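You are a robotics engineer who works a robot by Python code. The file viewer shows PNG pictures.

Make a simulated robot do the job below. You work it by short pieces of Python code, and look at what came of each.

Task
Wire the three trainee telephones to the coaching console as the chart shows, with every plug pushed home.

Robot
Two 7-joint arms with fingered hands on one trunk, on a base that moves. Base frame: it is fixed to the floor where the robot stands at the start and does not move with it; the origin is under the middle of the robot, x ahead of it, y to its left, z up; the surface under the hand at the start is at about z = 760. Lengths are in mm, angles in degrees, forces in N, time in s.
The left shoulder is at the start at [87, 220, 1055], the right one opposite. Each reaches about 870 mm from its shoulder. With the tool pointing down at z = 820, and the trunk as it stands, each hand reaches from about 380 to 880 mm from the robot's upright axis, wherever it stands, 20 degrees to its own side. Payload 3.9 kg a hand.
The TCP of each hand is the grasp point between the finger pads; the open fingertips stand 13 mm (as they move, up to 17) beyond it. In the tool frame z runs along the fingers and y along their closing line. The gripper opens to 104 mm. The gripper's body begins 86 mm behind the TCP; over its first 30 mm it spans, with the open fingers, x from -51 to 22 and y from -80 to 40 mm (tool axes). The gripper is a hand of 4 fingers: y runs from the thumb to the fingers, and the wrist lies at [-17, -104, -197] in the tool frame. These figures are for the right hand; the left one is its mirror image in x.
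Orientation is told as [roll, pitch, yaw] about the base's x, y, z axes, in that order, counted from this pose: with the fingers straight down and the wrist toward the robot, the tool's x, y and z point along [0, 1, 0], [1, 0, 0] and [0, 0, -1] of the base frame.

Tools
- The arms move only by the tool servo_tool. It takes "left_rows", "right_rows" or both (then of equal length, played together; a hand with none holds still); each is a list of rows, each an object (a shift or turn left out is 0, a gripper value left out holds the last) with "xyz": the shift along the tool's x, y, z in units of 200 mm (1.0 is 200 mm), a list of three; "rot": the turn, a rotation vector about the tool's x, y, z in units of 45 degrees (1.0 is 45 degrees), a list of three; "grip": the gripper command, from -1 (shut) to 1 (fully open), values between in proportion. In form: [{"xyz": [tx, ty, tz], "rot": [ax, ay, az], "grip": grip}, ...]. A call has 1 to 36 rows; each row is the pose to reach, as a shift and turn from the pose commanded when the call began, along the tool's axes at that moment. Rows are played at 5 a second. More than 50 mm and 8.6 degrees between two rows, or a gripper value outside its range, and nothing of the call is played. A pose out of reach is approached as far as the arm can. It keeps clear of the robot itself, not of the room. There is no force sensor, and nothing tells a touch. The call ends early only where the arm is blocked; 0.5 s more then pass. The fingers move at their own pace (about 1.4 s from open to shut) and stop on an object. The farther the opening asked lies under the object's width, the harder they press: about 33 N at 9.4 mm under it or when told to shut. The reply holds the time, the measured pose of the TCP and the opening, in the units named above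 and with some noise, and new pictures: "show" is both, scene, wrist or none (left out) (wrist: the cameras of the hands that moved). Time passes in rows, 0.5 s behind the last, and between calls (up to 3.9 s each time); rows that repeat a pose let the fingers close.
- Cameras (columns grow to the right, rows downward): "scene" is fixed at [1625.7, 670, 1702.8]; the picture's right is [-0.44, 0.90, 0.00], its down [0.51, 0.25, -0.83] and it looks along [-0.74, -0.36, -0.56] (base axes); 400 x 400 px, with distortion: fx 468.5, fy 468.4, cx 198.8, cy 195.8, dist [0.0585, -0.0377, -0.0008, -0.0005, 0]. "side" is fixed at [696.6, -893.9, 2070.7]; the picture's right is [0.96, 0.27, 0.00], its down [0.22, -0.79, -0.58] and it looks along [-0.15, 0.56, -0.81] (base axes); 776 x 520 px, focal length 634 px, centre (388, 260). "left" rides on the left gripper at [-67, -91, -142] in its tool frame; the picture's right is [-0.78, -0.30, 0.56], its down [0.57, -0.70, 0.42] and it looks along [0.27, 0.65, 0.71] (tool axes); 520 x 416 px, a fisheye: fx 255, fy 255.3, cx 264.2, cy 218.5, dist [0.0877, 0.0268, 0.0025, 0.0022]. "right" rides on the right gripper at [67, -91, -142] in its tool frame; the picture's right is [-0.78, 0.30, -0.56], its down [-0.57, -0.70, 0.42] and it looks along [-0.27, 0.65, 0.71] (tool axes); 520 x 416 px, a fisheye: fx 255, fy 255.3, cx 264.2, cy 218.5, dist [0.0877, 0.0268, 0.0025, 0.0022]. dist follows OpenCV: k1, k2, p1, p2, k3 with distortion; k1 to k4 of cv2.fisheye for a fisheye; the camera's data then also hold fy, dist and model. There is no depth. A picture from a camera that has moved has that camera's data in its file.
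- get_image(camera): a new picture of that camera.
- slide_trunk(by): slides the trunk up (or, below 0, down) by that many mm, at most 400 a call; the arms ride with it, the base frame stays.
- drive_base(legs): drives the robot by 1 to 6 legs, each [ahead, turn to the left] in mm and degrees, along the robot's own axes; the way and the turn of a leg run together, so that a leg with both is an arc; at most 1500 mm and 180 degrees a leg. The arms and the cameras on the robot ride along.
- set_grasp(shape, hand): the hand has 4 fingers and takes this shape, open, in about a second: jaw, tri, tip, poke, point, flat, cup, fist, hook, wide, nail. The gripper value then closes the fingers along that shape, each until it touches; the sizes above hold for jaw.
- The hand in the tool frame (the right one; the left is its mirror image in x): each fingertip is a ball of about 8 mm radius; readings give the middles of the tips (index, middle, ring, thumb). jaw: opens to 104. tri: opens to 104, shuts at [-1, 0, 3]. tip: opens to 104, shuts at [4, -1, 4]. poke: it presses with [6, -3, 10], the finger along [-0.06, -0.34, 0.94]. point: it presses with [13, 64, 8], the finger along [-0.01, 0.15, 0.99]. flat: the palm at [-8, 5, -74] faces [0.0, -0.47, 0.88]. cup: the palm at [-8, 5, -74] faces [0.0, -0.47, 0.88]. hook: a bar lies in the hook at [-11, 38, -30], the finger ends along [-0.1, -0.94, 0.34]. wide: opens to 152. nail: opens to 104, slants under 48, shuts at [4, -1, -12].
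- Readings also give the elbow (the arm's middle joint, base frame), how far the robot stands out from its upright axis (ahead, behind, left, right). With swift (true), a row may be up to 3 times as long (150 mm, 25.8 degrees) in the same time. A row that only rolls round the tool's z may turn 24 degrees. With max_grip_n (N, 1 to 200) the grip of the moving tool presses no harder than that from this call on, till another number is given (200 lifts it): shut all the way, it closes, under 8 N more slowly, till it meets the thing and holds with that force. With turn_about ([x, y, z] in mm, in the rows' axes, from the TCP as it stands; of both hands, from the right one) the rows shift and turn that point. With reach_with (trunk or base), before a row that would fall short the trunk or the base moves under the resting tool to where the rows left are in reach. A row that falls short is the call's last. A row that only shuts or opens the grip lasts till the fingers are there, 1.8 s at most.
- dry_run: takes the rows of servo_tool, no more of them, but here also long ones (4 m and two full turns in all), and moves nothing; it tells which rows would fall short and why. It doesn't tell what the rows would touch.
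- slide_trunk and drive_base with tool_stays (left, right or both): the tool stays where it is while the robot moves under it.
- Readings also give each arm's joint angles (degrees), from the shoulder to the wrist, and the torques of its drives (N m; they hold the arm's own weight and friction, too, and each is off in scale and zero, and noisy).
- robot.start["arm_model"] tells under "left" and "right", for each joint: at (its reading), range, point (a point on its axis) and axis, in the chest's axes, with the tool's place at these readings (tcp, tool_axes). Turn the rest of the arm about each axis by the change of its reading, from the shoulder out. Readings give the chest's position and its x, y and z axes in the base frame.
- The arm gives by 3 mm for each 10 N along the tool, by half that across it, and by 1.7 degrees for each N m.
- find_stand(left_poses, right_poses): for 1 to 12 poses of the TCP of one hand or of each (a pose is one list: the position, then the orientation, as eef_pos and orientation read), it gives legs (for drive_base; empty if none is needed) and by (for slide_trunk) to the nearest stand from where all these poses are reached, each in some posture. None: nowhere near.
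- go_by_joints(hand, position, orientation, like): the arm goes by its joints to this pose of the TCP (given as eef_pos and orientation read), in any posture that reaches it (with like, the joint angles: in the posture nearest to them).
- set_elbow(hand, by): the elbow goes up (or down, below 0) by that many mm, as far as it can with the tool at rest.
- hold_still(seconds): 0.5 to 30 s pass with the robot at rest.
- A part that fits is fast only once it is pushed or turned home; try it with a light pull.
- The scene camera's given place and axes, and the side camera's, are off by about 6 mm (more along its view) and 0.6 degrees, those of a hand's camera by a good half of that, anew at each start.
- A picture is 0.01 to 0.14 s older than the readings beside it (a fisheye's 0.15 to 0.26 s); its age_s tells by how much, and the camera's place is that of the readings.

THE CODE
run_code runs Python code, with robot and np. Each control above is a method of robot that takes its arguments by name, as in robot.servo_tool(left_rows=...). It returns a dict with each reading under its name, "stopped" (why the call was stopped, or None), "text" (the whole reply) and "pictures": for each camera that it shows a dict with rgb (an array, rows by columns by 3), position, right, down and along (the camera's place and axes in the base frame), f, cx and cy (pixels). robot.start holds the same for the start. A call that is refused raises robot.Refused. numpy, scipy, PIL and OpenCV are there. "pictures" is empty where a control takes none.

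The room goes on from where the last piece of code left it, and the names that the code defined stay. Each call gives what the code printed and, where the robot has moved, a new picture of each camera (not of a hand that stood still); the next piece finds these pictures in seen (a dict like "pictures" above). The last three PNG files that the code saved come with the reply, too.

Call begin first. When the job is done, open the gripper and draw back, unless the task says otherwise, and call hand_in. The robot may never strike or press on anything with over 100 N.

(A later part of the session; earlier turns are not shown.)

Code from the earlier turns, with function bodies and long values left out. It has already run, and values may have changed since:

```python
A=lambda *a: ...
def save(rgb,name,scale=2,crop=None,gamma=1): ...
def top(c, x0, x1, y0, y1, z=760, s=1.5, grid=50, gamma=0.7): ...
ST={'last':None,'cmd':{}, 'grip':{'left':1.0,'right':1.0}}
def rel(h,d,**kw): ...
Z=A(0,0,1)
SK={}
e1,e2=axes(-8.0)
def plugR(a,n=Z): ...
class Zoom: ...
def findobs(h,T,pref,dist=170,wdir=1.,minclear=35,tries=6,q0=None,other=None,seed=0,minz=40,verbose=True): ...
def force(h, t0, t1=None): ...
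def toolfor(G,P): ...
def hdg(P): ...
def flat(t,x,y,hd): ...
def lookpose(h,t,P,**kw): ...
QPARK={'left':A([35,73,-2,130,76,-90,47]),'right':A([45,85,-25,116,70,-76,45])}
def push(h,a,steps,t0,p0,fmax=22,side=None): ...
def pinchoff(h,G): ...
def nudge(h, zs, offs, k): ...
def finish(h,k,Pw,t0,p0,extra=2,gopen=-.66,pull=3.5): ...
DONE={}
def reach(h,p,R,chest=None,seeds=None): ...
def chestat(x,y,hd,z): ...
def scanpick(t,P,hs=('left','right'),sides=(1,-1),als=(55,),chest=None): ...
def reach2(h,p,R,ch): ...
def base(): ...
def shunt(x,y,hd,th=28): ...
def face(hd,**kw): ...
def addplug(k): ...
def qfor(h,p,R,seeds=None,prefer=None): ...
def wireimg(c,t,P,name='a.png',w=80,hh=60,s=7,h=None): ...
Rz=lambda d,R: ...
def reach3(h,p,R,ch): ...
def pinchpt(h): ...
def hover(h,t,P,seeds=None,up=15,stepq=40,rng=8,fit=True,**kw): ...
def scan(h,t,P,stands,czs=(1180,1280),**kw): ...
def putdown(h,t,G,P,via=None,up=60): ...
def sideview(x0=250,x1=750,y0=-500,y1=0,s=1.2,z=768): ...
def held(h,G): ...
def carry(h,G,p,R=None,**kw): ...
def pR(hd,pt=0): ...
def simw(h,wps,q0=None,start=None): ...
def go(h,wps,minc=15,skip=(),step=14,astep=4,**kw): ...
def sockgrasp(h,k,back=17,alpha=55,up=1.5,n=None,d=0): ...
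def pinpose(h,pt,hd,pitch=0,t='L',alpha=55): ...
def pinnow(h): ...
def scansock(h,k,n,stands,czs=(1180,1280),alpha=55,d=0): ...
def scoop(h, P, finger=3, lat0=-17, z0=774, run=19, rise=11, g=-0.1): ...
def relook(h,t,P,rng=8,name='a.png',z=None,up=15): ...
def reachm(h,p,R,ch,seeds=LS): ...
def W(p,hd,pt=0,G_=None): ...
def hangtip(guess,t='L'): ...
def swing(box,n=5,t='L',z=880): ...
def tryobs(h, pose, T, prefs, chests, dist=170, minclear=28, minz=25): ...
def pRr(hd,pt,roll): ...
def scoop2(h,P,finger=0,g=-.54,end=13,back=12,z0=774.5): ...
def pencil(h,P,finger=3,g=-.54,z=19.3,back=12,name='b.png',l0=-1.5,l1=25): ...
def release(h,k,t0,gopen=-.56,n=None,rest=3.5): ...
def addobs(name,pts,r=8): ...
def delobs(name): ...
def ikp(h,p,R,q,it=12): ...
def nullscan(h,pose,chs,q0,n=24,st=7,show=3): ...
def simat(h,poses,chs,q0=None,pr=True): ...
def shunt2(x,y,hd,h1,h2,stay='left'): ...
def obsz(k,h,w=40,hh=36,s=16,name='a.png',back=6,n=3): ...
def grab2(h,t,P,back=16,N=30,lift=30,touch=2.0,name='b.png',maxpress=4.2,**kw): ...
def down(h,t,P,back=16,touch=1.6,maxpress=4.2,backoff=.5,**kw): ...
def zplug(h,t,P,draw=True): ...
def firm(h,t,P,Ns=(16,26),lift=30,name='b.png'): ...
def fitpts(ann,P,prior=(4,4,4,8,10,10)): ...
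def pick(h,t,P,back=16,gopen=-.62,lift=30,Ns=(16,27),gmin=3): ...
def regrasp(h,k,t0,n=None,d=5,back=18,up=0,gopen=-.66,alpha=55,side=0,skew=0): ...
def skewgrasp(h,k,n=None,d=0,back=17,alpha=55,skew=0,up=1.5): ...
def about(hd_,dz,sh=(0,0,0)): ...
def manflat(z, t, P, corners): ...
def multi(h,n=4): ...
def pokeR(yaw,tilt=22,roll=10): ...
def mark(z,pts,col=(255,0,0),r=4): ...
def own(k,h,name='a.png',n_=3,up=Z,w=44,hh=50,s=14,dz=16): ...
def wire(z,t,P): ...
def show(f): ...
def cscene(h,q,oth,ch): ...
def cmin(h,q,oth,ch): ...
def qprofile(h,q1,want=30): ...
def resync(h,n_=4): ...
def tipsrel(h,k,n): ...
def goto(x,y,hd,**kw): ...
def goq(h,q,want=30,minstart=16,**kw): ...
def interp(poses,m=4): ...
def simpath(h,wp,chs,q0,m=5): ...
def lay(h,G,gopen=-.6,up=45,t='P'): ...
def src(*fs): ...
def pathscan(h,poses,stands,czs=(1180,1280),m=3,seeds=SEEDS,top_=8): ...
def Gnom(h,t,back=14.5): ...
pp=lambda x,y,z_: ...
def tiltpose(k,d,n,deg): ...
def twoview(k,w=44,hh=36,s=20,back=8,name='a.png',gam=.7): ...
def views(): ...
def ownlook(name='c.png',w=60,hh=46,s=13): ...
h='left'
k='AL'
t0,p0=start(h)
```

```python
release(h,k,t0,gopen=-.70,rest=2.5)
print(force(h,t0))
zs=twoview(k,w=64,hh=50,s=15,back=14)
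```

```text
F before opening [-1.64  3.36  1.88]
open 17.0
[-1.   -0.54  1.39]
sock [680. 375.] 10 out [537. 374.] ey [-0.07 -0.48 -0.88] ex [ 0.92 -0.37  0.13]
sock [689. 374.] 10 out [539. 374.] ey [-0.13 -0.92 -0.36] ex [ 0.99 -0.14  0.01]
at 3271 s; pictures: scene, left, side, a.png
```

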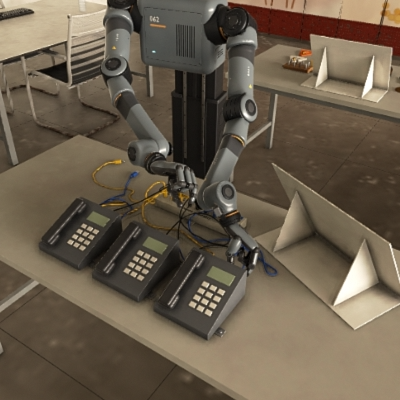

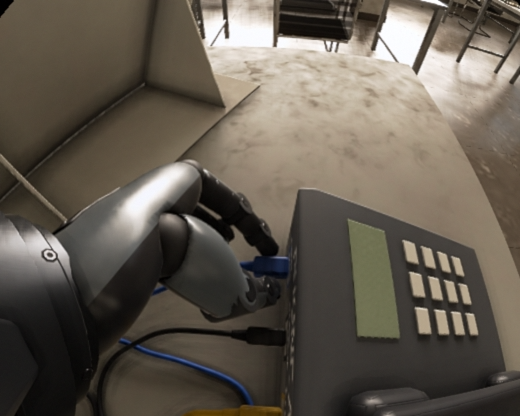

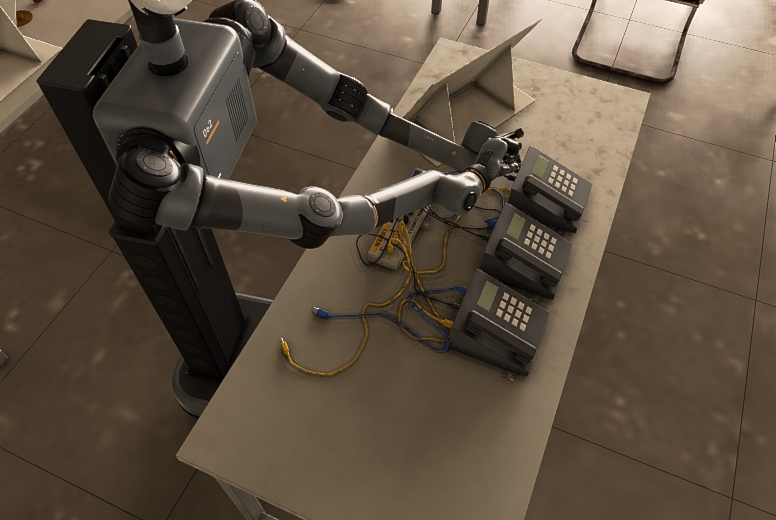

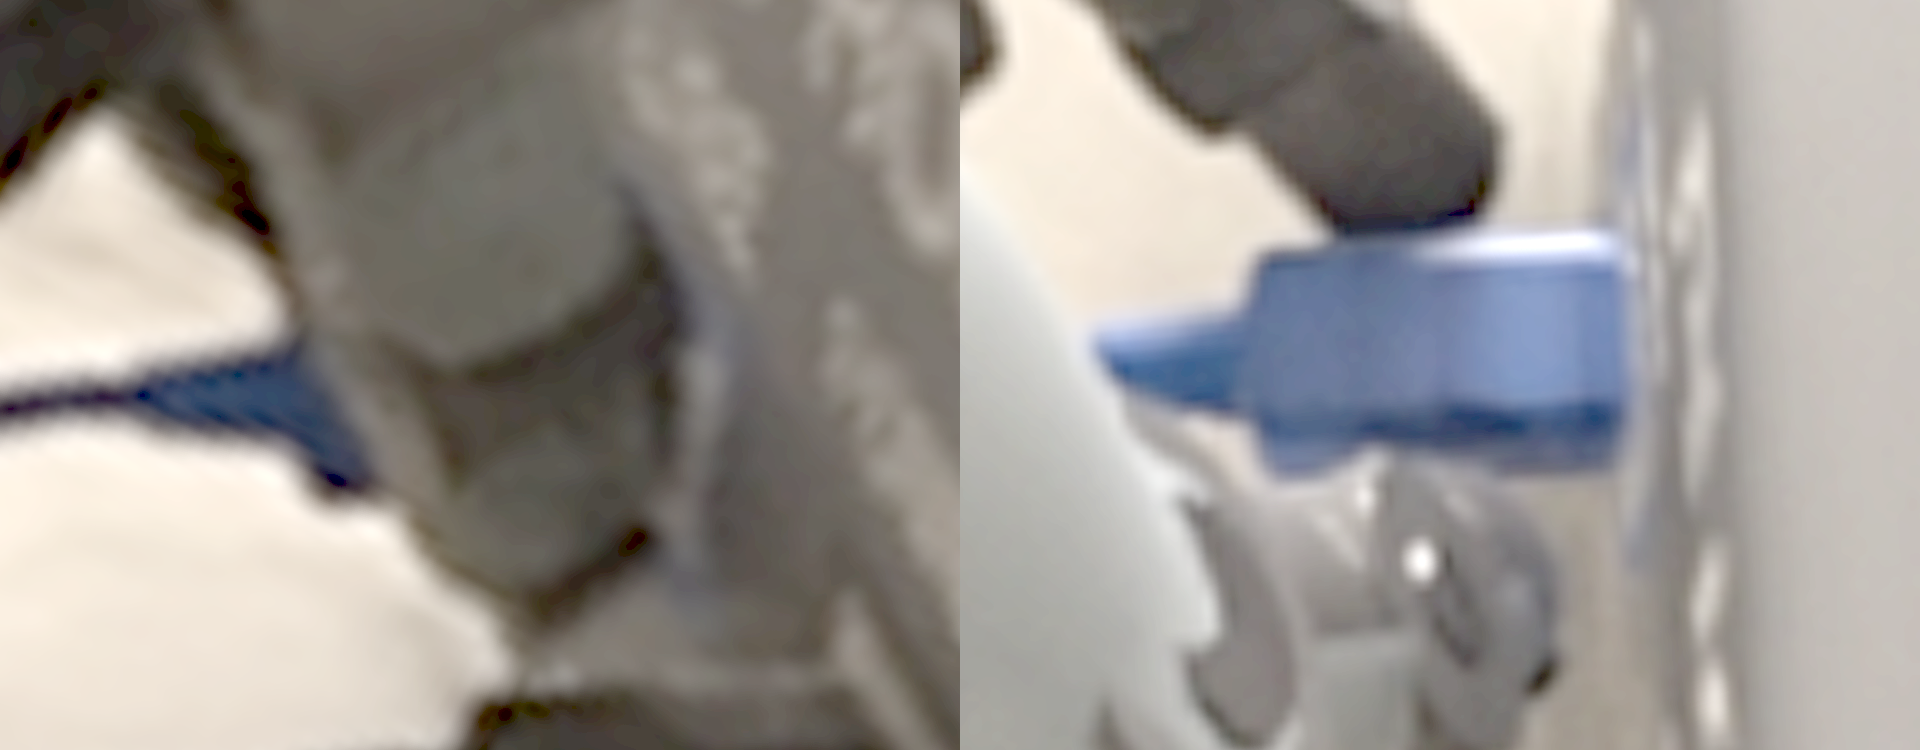

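```python
rel(h,e2*1.2,quiet=True,hold=1,step=1.5)
p,R=ST['cmd'][h]
go(h,[(p+Z*12-e1*1,R),(p+Z*26-e1*3,R)],step=5,minc=3,skip=('plugAP','phoneA'))
print(force(h,t0))
zs=twoview(k,w=64,hh=50,s=15,back=14)
```

```text
sim left err 0 margin 37 [ 31.  23. -14.  46. -11. -58. 133.] {'phoneA': (2, 'hand5'), 'hsA': (34, 'hand7'), 'plugAP': (16, 'hand6'), 'other': (20, 'hand17/hand2')}
left t 3273.8 pos [708.6 365.5 827.4] rpy [-33.6  10.1 103.4] gap 16.1 err [ 0.36 -1.03 -1.49] [-0.14 -0.14  0.21] 
   q [ 31.   23.5 -16.2  46.   -9.6 -58.4 134.8] elbow [ 275.9  199.2 1081.9] stopped None
[-1.16 -0.51  0.76]
sock [680. 375.] 10 out [537. 374.] ey [-0.07 -0.48 -0.87] ex [ 0.92 -0.36  0.13]
sock [689. 374.] 10 out [539. 374.] ey [-0.13 -0.94 -0.31] ex [ 0.99 -0.15  0.02]
at 3275 s; pictures: scene, left, side, a.png
```

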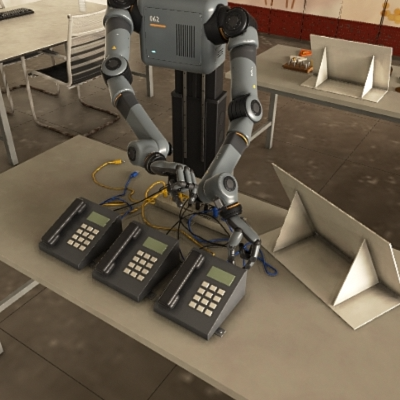

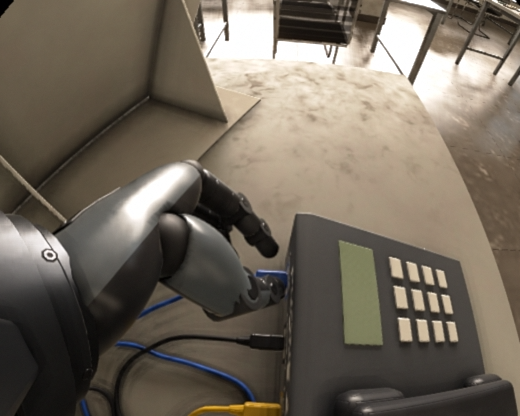

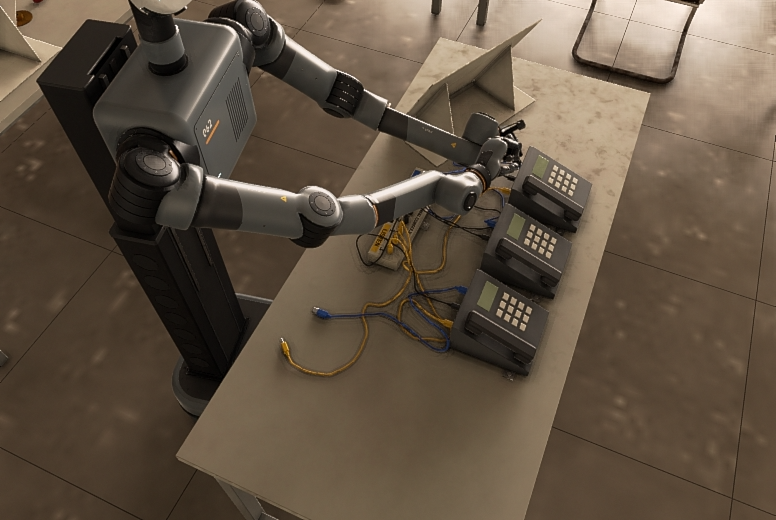

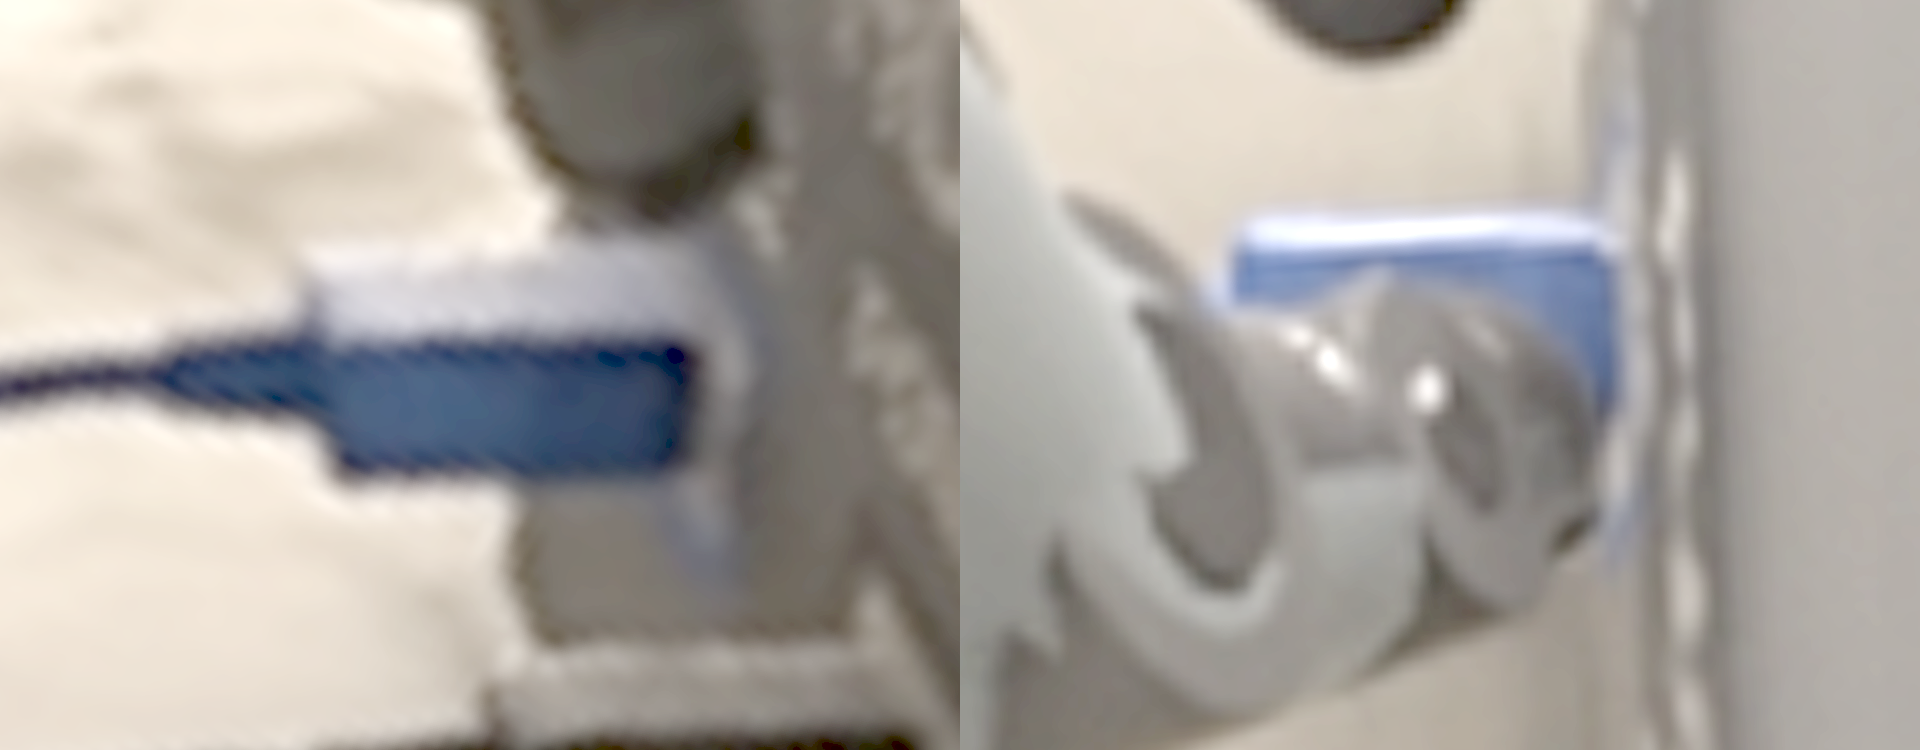

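```python
DONE[k]='B3b'; addplug(k)
p,R=ST['cmd']['right']
go('right',[(p-e2*40+Z*20,R),(p-e2*80+Z*120,R)],step=16)
p,R=ST['cmd']['left']
go('left',[(p-e1*18+Z*10,R),(p-e1*25+Z*60,R)],step=10,skip=('plugAP','phoneA','plugAL'))
zs=twoview(k,w=64,hh=50,s=15,back=14)
p,R=ST['cmd']['left']
go('left',[(p+Z*170-e2*20,R)],step=20)
print(QPARK)
```

```text
sim right err 0 margin 25 [ 50.  14. -52.  82.  46. -13. -34.] {'other': (33, 'hand2/hand17')}
right t 3277.2 pos [ 688.3  115.8 1107.9] rpy [-47.1 -37.6  99.9] gap 19.4 err [-1.18 -1.58  0.94] [-0.05 -0.07 -0.15] 
   q [ 48.6  13.3 -49.9  82.8  47.3 -14.3 -36.6] elbow [ 362.8 -343.7 1117.4] stopped None
sim left err 0 margin 40 [ 23.  26. -10.  67.  -9. -71. 127.] {'phoneA': (22, 'hand5'), 'plugAP': (23, 'hand5'), 'plugAL': (21, 'hand0')}
left t 3279.3 pos [682.9 369.4 886.3] rpy [-33.6  10.1 103.5] gap 16.1 err [-0.58 -0.6  -2.59] [-0.14 -0.14  0.31] 
   q [ 22.7  26.3 -10.6  67.4  -8.5 -70.6 128. ] elbow [ 237.   218.4 1063.8] stopped None
sock [684. 374.] 10 out [538. 374.] ey [-0.08 -0.59 -0.8 ] ex [ 0.95 -0.3   0.12]
sock [687. 374.] 10 out [539. 374.] ey [-0.13 -0.96 -0.25] ex [ 0.98 -0.17  0.11]
sim left err 0 margin 21 [ 29.  28.  -3.  87.  -7. -94. 115.] {}
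left t 3282.4 pos [ 680.   350.7 1058. ] rpy [-33.6  10.1 103.4] gap 16.1 err [-0.7   0.5  -0.89] [-0.14 -0.14  0.21] 
   q [ 28.6  30.1  -5.3  87.5  -4.  -94.8 118. ] elbow [ 260.8  235.7 1087. ] stopped None
{'left': array([ 35.,  73.,  -2., 130.,  76., -90.,  47.]), 'right': array([ 45.,  85., -25., 116.,  70., -76.,  45.])}
at 3282 s; pictures: scene, right, left, side, a.png
```

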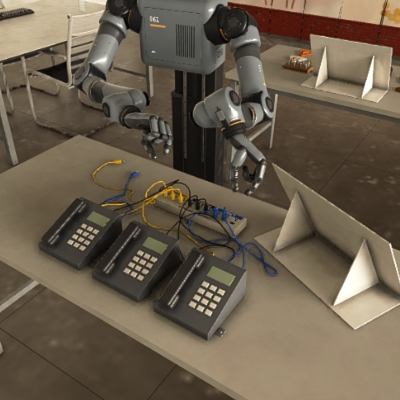

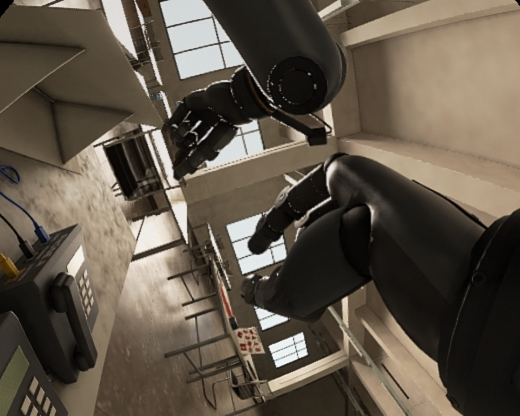

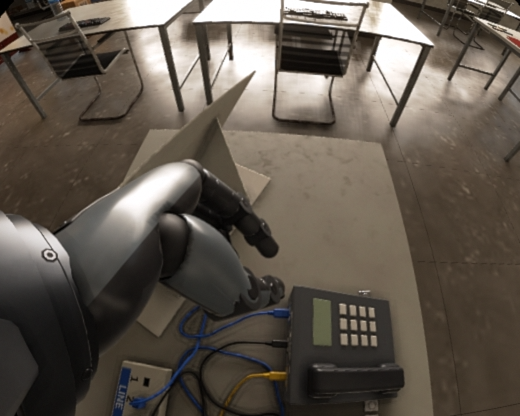

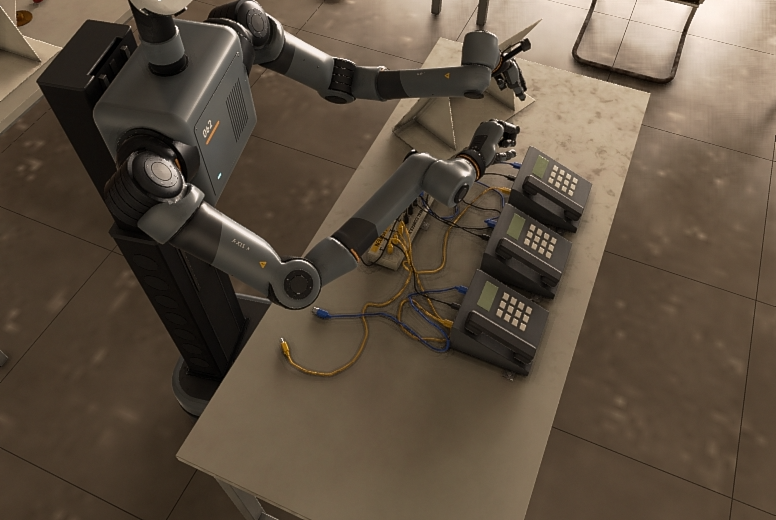

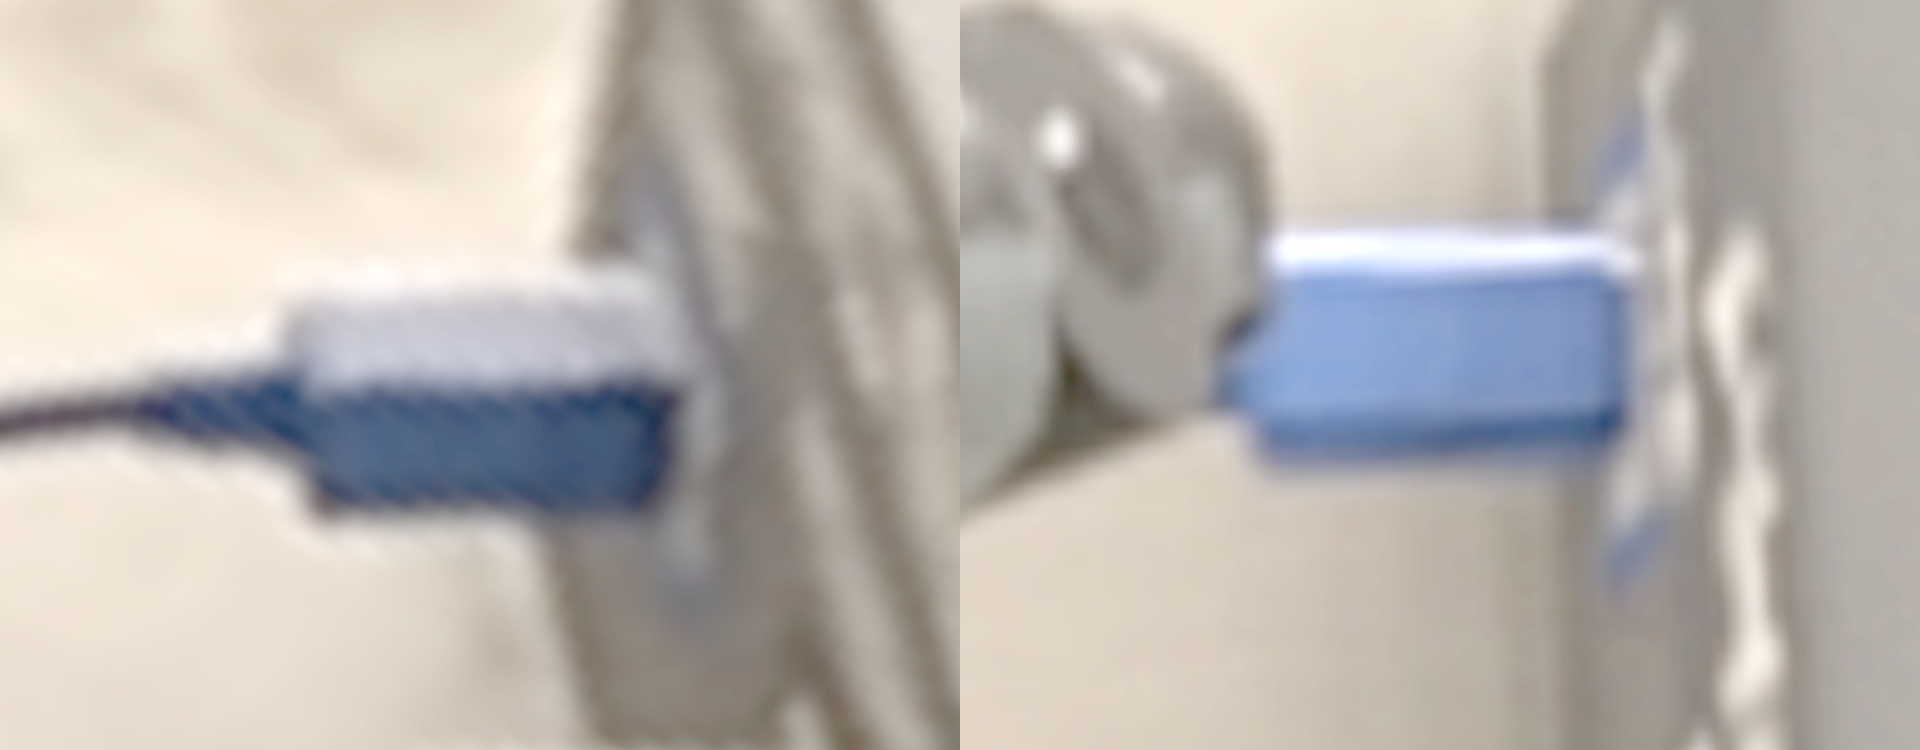

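```python
c=multi('left',3)
save(c['rgb'],'c.png',scale=5,crop=(90,280,330,416),gamma=.65)
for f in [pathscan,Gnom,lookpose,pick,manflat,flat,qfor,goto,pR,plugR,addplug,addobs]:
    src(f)
print(SK['KL1'],SK['KL2'])
```

```text
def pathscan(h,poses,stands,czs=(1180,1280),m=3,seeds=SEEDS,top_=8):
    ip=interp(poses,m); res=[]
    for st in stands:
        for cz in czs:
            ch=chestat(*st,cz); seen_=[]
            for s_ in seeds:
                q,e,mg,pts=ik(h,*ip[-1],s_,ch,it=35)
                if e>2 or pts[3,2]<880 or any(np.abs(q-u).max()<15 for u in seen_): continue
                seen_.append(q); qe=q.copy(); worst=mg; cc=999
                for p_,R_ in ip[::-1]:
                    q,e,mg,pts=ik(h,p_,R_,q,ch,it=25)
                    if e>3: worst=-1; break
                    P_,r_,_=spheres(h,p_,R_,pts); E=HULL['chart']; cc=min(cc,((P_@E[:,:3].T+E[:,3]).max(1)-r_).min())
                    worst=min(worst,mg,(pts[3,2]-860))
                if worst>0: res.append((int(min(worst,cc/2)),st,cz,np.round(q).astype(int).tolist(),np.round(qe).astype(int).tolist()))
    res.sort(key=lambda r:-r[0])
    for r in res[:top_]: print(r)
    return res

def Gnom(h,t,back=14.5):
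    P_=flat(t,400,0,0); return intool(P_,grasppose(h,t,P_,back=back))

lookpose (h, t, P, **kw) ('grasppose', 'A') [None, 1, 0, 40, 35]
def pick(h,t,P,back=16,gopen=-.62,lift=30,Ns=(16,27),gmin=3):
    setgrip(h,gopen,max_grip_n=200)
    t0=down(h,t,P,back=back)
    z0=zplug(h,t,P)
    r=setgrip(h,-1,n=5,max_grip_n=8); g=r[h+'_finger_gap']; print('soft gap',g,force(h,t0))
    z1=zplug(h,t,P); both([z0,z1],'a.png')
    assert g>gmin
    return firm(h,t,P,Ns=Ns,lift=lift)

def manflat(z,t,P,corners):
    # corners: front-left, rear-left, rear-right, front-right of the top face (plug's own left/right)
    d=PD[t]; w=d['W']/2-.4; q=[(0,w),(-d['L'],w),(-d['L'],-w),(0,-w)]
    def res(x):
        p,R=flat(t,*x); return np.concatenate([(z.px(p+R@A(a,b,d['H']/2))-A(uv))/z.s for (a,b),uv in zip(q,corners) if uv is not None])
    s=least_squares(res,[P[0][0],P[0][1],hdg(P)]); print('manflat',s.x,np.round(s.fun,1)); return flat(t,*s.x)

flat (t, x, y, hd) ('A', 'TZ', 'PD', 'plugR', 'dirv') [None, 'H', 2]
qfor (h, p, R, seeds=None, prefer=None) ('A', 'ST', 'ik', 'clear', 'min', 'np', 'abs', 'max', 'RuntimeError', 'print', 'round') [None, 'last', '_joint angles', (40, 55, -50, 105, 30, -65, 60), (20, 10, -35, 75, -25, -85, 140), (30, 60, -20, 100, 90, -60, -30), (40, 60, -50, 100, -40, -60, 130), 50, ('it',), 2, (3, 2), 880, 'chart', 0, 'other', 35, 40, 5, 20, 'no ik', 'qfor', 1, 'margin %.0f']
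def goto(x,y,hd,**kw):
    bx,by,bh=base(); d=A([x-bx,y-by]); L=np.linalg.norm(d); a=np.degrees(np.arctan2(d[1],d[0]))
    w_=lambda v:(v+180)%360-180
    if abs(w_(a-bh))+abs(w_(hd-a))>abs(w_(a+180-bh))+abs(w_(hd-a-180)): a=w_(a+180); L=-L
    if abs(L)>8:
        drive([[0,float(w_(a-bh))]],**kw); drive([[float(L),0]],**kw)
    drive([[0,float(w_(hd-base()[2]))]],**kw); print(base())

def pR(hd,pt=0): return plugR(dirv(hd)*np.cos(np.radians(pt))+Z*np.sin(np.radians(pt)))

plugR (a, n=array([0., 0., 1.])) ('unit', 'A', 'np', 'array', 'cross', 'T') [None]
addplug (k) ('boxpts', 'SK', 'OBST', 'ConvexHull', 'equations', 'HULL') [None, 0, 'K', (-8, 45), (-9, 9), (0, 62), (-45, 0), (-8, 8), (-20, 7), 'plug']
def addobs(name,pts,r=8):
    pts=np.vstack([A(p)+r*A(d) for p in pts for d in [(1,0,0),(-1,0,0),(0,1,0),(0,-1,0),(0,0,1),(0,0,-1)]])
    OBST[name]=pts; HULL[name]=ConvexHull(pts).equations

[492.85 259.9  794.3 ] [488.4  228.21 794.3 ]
at 3283 s; pictures: scene, side, c.png
```

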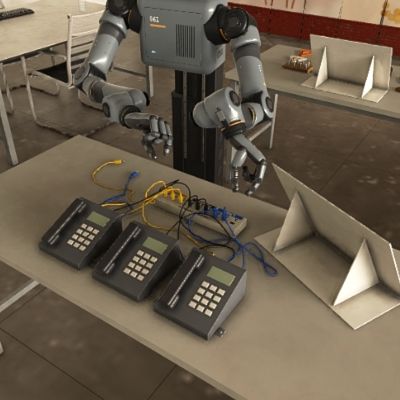

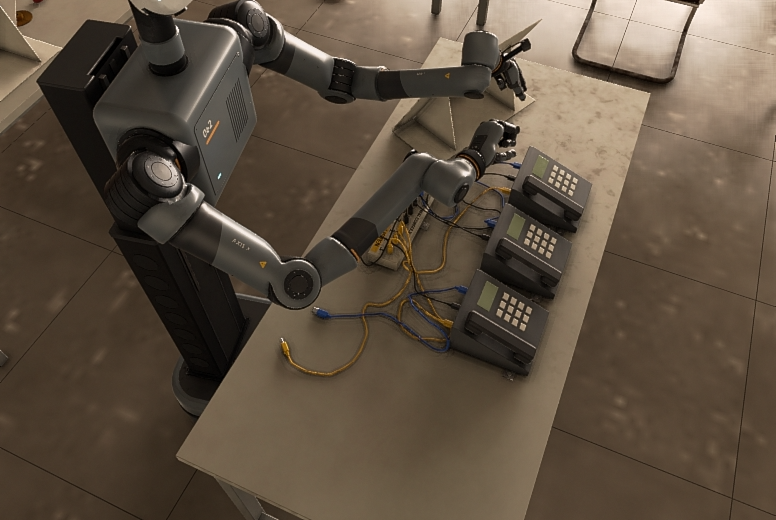

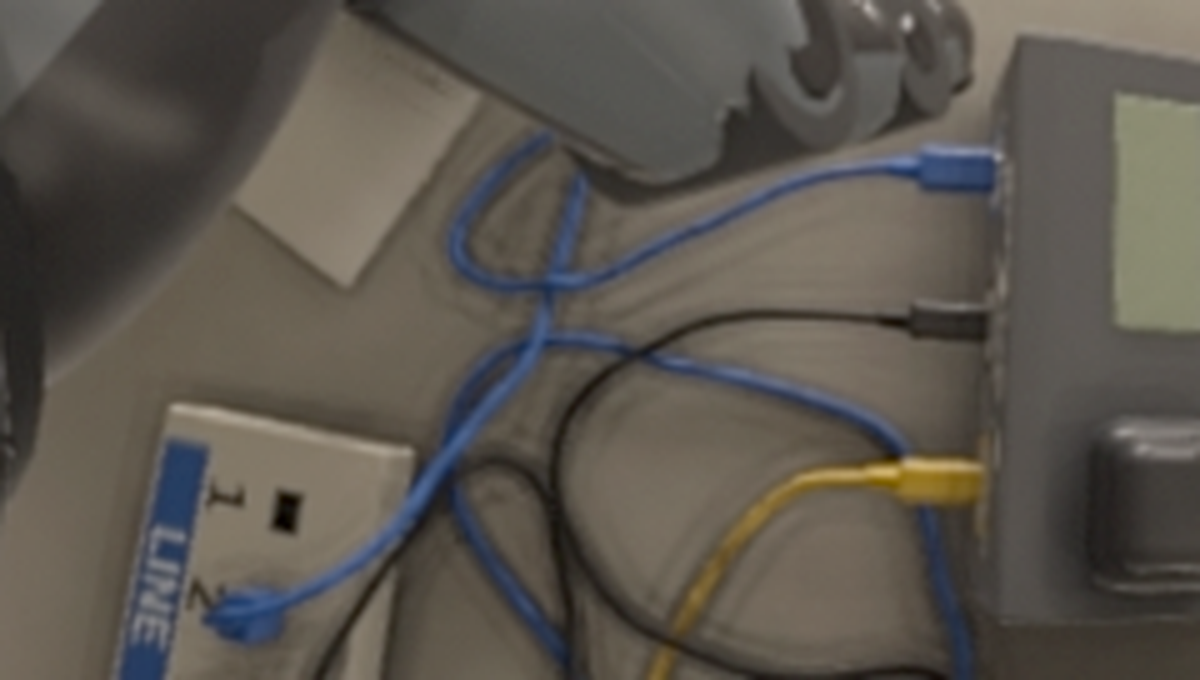

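```python
goq('left',QPARK['left'])
print(ST['last']['right_joint angles'])
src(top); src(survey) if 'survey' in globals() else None
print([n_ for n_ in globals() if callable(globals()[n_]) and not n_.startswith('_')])
```

```text
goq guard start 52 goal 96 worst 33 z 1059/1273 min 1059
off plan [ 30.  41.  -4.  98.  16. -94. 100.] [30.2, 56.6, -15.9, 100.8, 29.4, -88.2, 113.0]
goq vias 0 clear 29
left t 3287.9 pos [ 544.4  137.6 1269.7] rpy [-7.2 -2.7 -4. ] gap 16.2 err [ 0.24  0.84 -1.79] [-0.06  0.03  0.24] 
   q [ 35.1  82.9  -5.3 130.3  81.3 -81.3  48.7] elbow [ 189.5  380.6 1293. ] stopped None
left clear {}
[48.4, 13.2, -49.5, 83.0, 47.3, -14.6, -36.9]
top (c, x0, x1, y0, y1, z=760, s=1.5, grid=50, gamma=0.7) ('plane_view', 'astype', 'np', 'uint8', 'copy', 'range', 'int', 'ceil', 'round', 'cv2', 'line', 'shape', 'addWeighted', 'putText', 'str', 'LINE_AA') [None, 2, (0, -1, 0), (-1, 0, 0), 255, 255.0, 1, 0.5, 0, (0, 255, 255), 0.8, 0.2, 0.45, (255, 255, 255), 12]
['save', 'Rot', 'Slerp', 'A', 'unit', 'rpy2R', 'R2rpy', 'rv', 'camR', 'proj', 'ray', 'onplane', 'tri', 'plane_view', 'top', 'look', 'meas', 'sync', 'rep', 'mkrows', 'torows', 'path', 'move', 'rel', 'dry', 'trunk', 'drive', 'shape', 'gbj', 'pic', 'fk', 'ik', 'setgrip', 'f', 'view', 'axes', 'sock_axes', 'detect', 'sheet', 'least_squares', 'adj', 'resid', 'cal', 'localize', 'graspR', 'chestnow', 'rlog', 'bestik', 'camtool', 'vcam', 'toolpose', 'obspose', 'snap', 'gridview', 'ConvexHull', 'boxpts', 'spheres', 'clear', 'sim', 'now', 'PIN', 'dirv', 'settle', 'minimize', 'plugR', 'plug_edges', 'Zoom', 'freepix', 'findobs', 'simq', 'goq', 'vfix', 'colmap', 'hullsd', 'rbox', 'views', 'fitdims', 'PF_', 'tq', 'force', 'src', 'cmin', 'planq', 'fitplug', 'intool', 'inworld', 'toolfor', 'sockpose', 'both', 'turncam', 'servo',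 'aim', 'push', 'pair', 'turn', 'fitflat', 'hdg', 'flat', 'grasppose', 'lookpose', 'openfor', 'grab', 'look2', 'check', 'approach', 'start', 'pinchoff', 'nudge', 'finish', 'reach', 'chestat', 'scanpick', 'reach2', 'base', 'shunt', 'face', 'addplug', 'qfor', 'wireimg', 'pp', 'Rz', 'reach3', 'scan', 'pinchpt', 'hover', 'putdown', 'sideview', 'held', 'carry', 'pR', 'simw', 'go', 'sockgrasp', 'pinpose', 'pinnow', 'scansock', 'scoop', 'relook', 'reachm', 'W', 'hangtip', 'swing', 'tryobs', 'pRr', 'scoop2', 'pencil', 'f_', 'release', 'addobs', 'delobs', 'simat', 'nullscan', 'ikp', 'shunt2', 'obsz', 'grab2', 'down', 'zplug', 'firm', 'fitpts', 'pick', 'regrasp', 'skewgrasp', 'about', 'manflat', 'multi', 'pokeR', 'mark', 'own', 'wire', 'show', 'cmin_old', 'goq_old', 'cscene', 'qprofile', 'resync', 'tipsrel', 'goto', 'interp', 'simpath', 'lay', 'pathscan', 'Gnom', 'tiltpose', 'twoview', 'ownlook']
at 3288 s; pictures: scene, left, side
```

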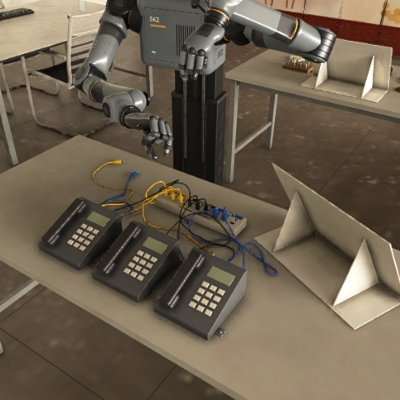

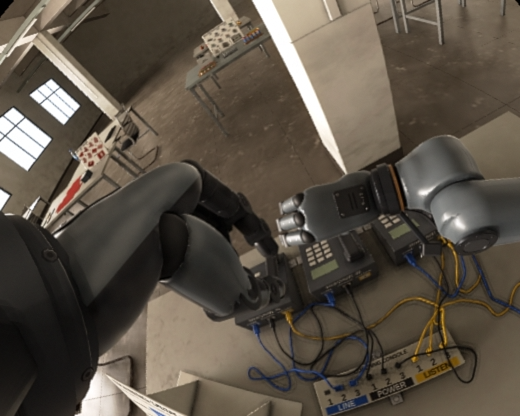

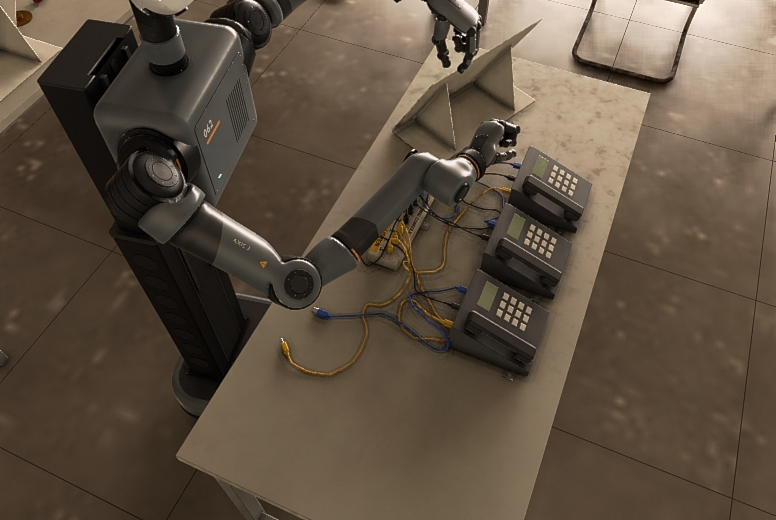

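```python
qo=findobs('right',A([560,-130,775]),(0,-.15,1),dist=250,minclear=55,minz=120,wdir=2)
```

```text
obs right cost 0.1 q [ 51.  24. -53.  74.  93. -65. -68.] cam [ 558. -167. 1024.] d 252 dir [-0.01 -0.15  0.99] pix [ 98. 345.] {}
at 3288 s; pictures: none, as the robot has not moved
```

```python
goq('right',qo)
c=multi('right',3)
save(top(c,240,720,-380,60,z=768,s=2.6,grid=50),'c.png',scale=1)
```

```text
goq guard start 94 goal 60 worst 32 z 1108/899 min 899
goq vias 0 clear 30
right t 3291.0 pos [585.8 -41.6 900. ] rpy [ -3.2  -7.8 110.3] gap 19.4 err [-0.29 -0.31  0.06] [0.01 0.05 0.06] 
   q [ 49.8  23.  -51.6  74.2  91.3 -66.1 -67.3] elbow [ 371.1 -387.5 1135.9] stopped None
right clear {}
at 3292 s; pictures: scene, right, side, c.png
```

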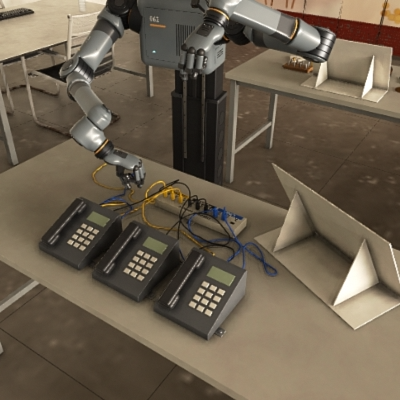

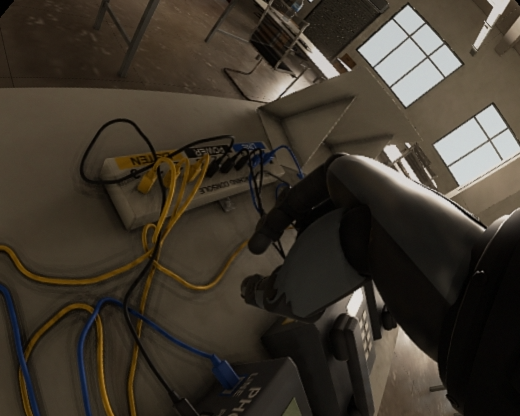

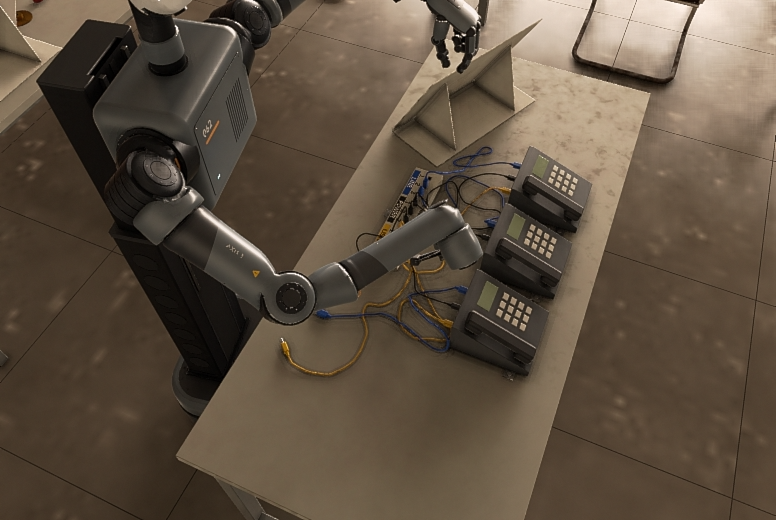

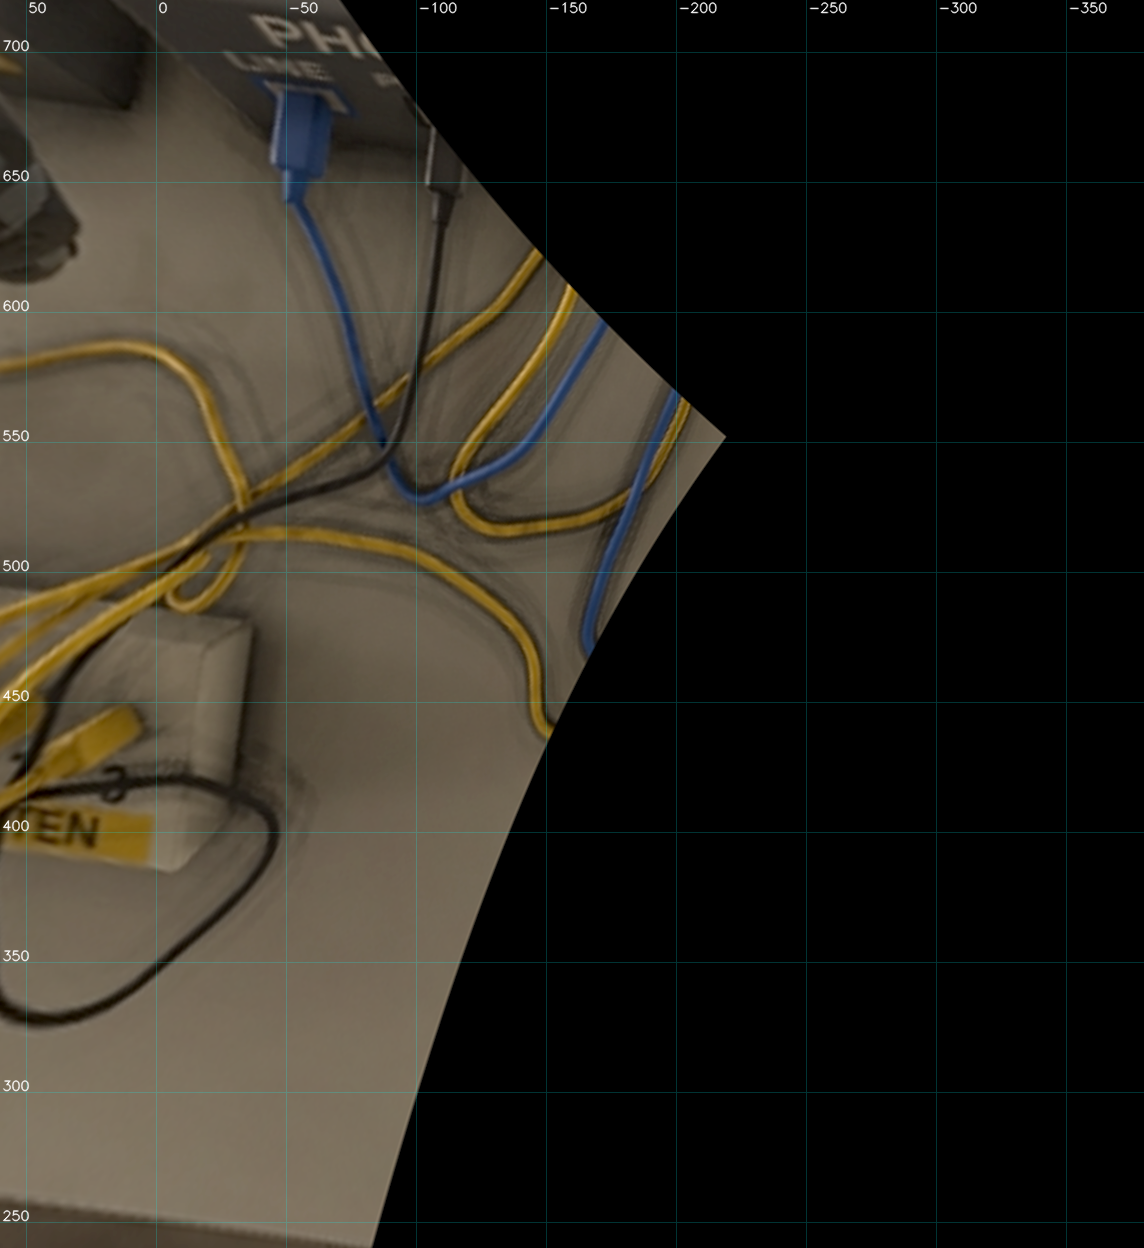

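```python
p,R=ST['cmd']['right']
go('right',[(p+Z*50+A([-20,-120,0]),R)],step=20)
c=multi('right',3)
save(top(c,240,720,-380,60,z=768,s=2.6,grid=50),'c.png',scale=1)
```

```text
sim right err 0 margin 46 [ 45.  46. -49.  95. 103. -69. -67.] {}
right t 3293.5 pos [ 567.3 -160.5  950.8] rpy [ -3.1  -7.8 110.3] gap 19.4 err [1.21 0.79 0.86] [-0.02  0.14  0.07] 
   q [ 41.8  43.2 -43.8  94.6  98.3 -72.4 -66.4] elbow [ 335.9 -494.  1152.4] stopped None
at 3294 s; pictures: scene, right, side, c.png
```

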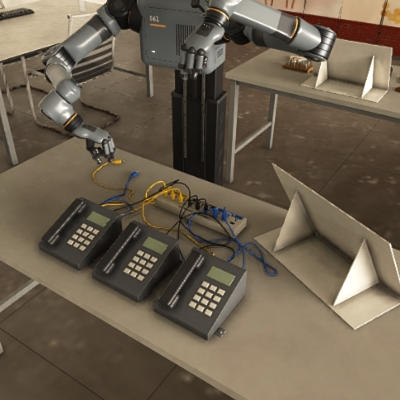

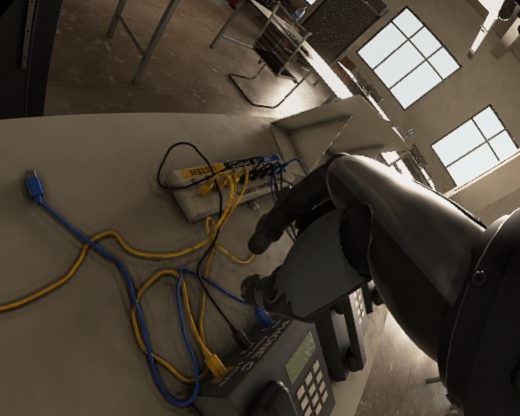

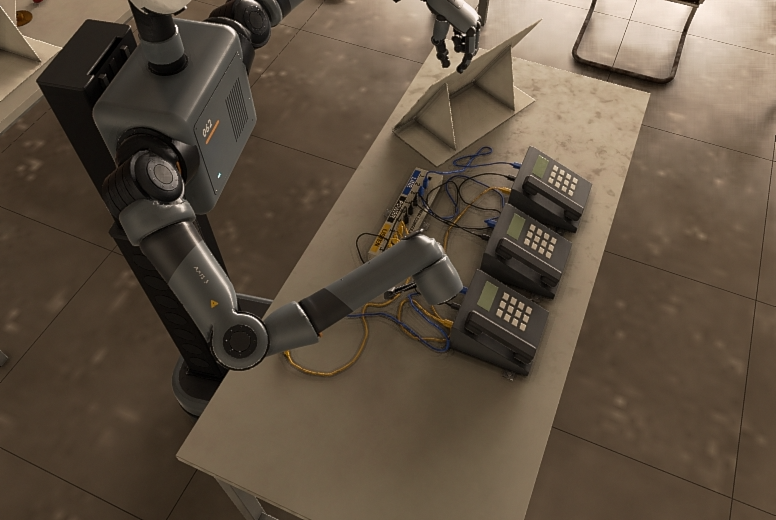

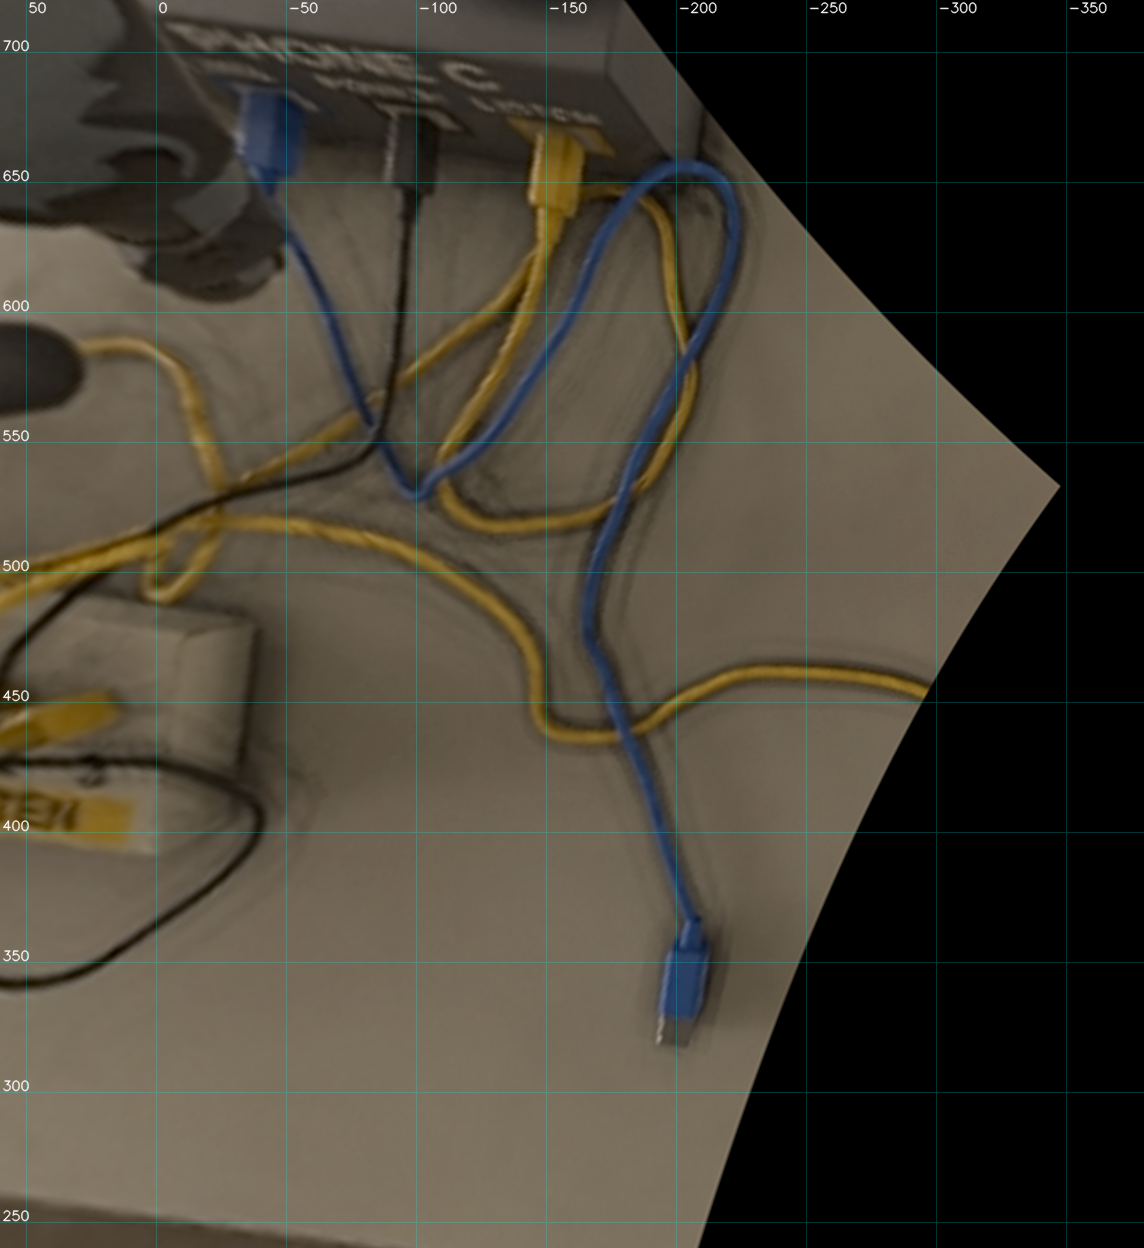

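```python
h='right'; t='L'; k='KL1'; n=-e1
P=flat(t,329,-200,170)
save(wire(Zoom(c,P[0]-P[1][:,0]*12,w=100,h=80,s=9),t,P),'c.png',scale=1,gamma=.6)
Gn=Gnom(h,t,15)
pk,Rk=lookpose(h,t,P)
poses=[(pk+Z*15,Rk),toolfor(Gn,P),toolfor(Gn,(P[0]+Z*40,P[1])),toolfor(Gn,(A([380,-170,900]),pR(140,0))),toolfor(Gn,(A([450,-120,940]),pR(110,0)))]
import itertools
stands=[(x,y,hd) for x in (-130,-90,-50) for y in (20,100,160) for hd in (-5,8)]
res=pathscan(h,poses,stands,czs=(1200,1290),m=2,seeds=[A([35,51,-45,53,110,-85,-60]),A([45,46,-49,95,103,-69,-67])],top_=10)
print(base())
```

```text
(35, (-130, 20, -5), 1200, [52, 47, -56, 66, 115, -80, -40], [46, 65, -53, 109, 77, -43, 52])
(35, (-130, 20, -5), 1290, [51, 32, -55, 42, 110, -80, -53], [41, 58, -58, 101, 71, -36, 49])
(33, (-90, 20, -5), 1290, [44, 43, -57, 63, 111, -74, -46], [36, 63, -57, 110, 65, -35, 54])
(32, (-130, 20, 8), 1290, [33, 53, -45, 64, 112, -75, -47], [28, 79, -54, 111, 70, -25, 57])
(32, (-90, 100, -5), 1290, [45, 44, -54, 50, 113, -82, -57], [33, 70, -52, 106, 84, -34, 35])
(31, (-130, 100, 8), 1290, [34, 53, -42, 50, 113, -83, -59], [22, 85, -45, 106, 97, -26, 30])
(31, (-50, 160, -5), 1290, [40, 51, -53, 55, 114, -84, -61], [24, 79, -44, 109, 98, -33, 22])
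(30, (-130, 100, 8), 1200, [31, 66, -39, 70, 118, -84, -47], [21, 94, -35, 113, 104, -32, 33])
(30, (-90, 100, -5), 1200, [46, 57, -53, 71, 118, -83, -46], [37, 78, -45, 113, 90, -41, 40])
(30, (-50, 160, 8), 1290, [16, 65, -33, 67, 116, -82, -60], [-7, 98, -24, 113, 122, -21, 7])
[  39.3 -123.4    2.9]
at 3294 s; pictures: c.png
```

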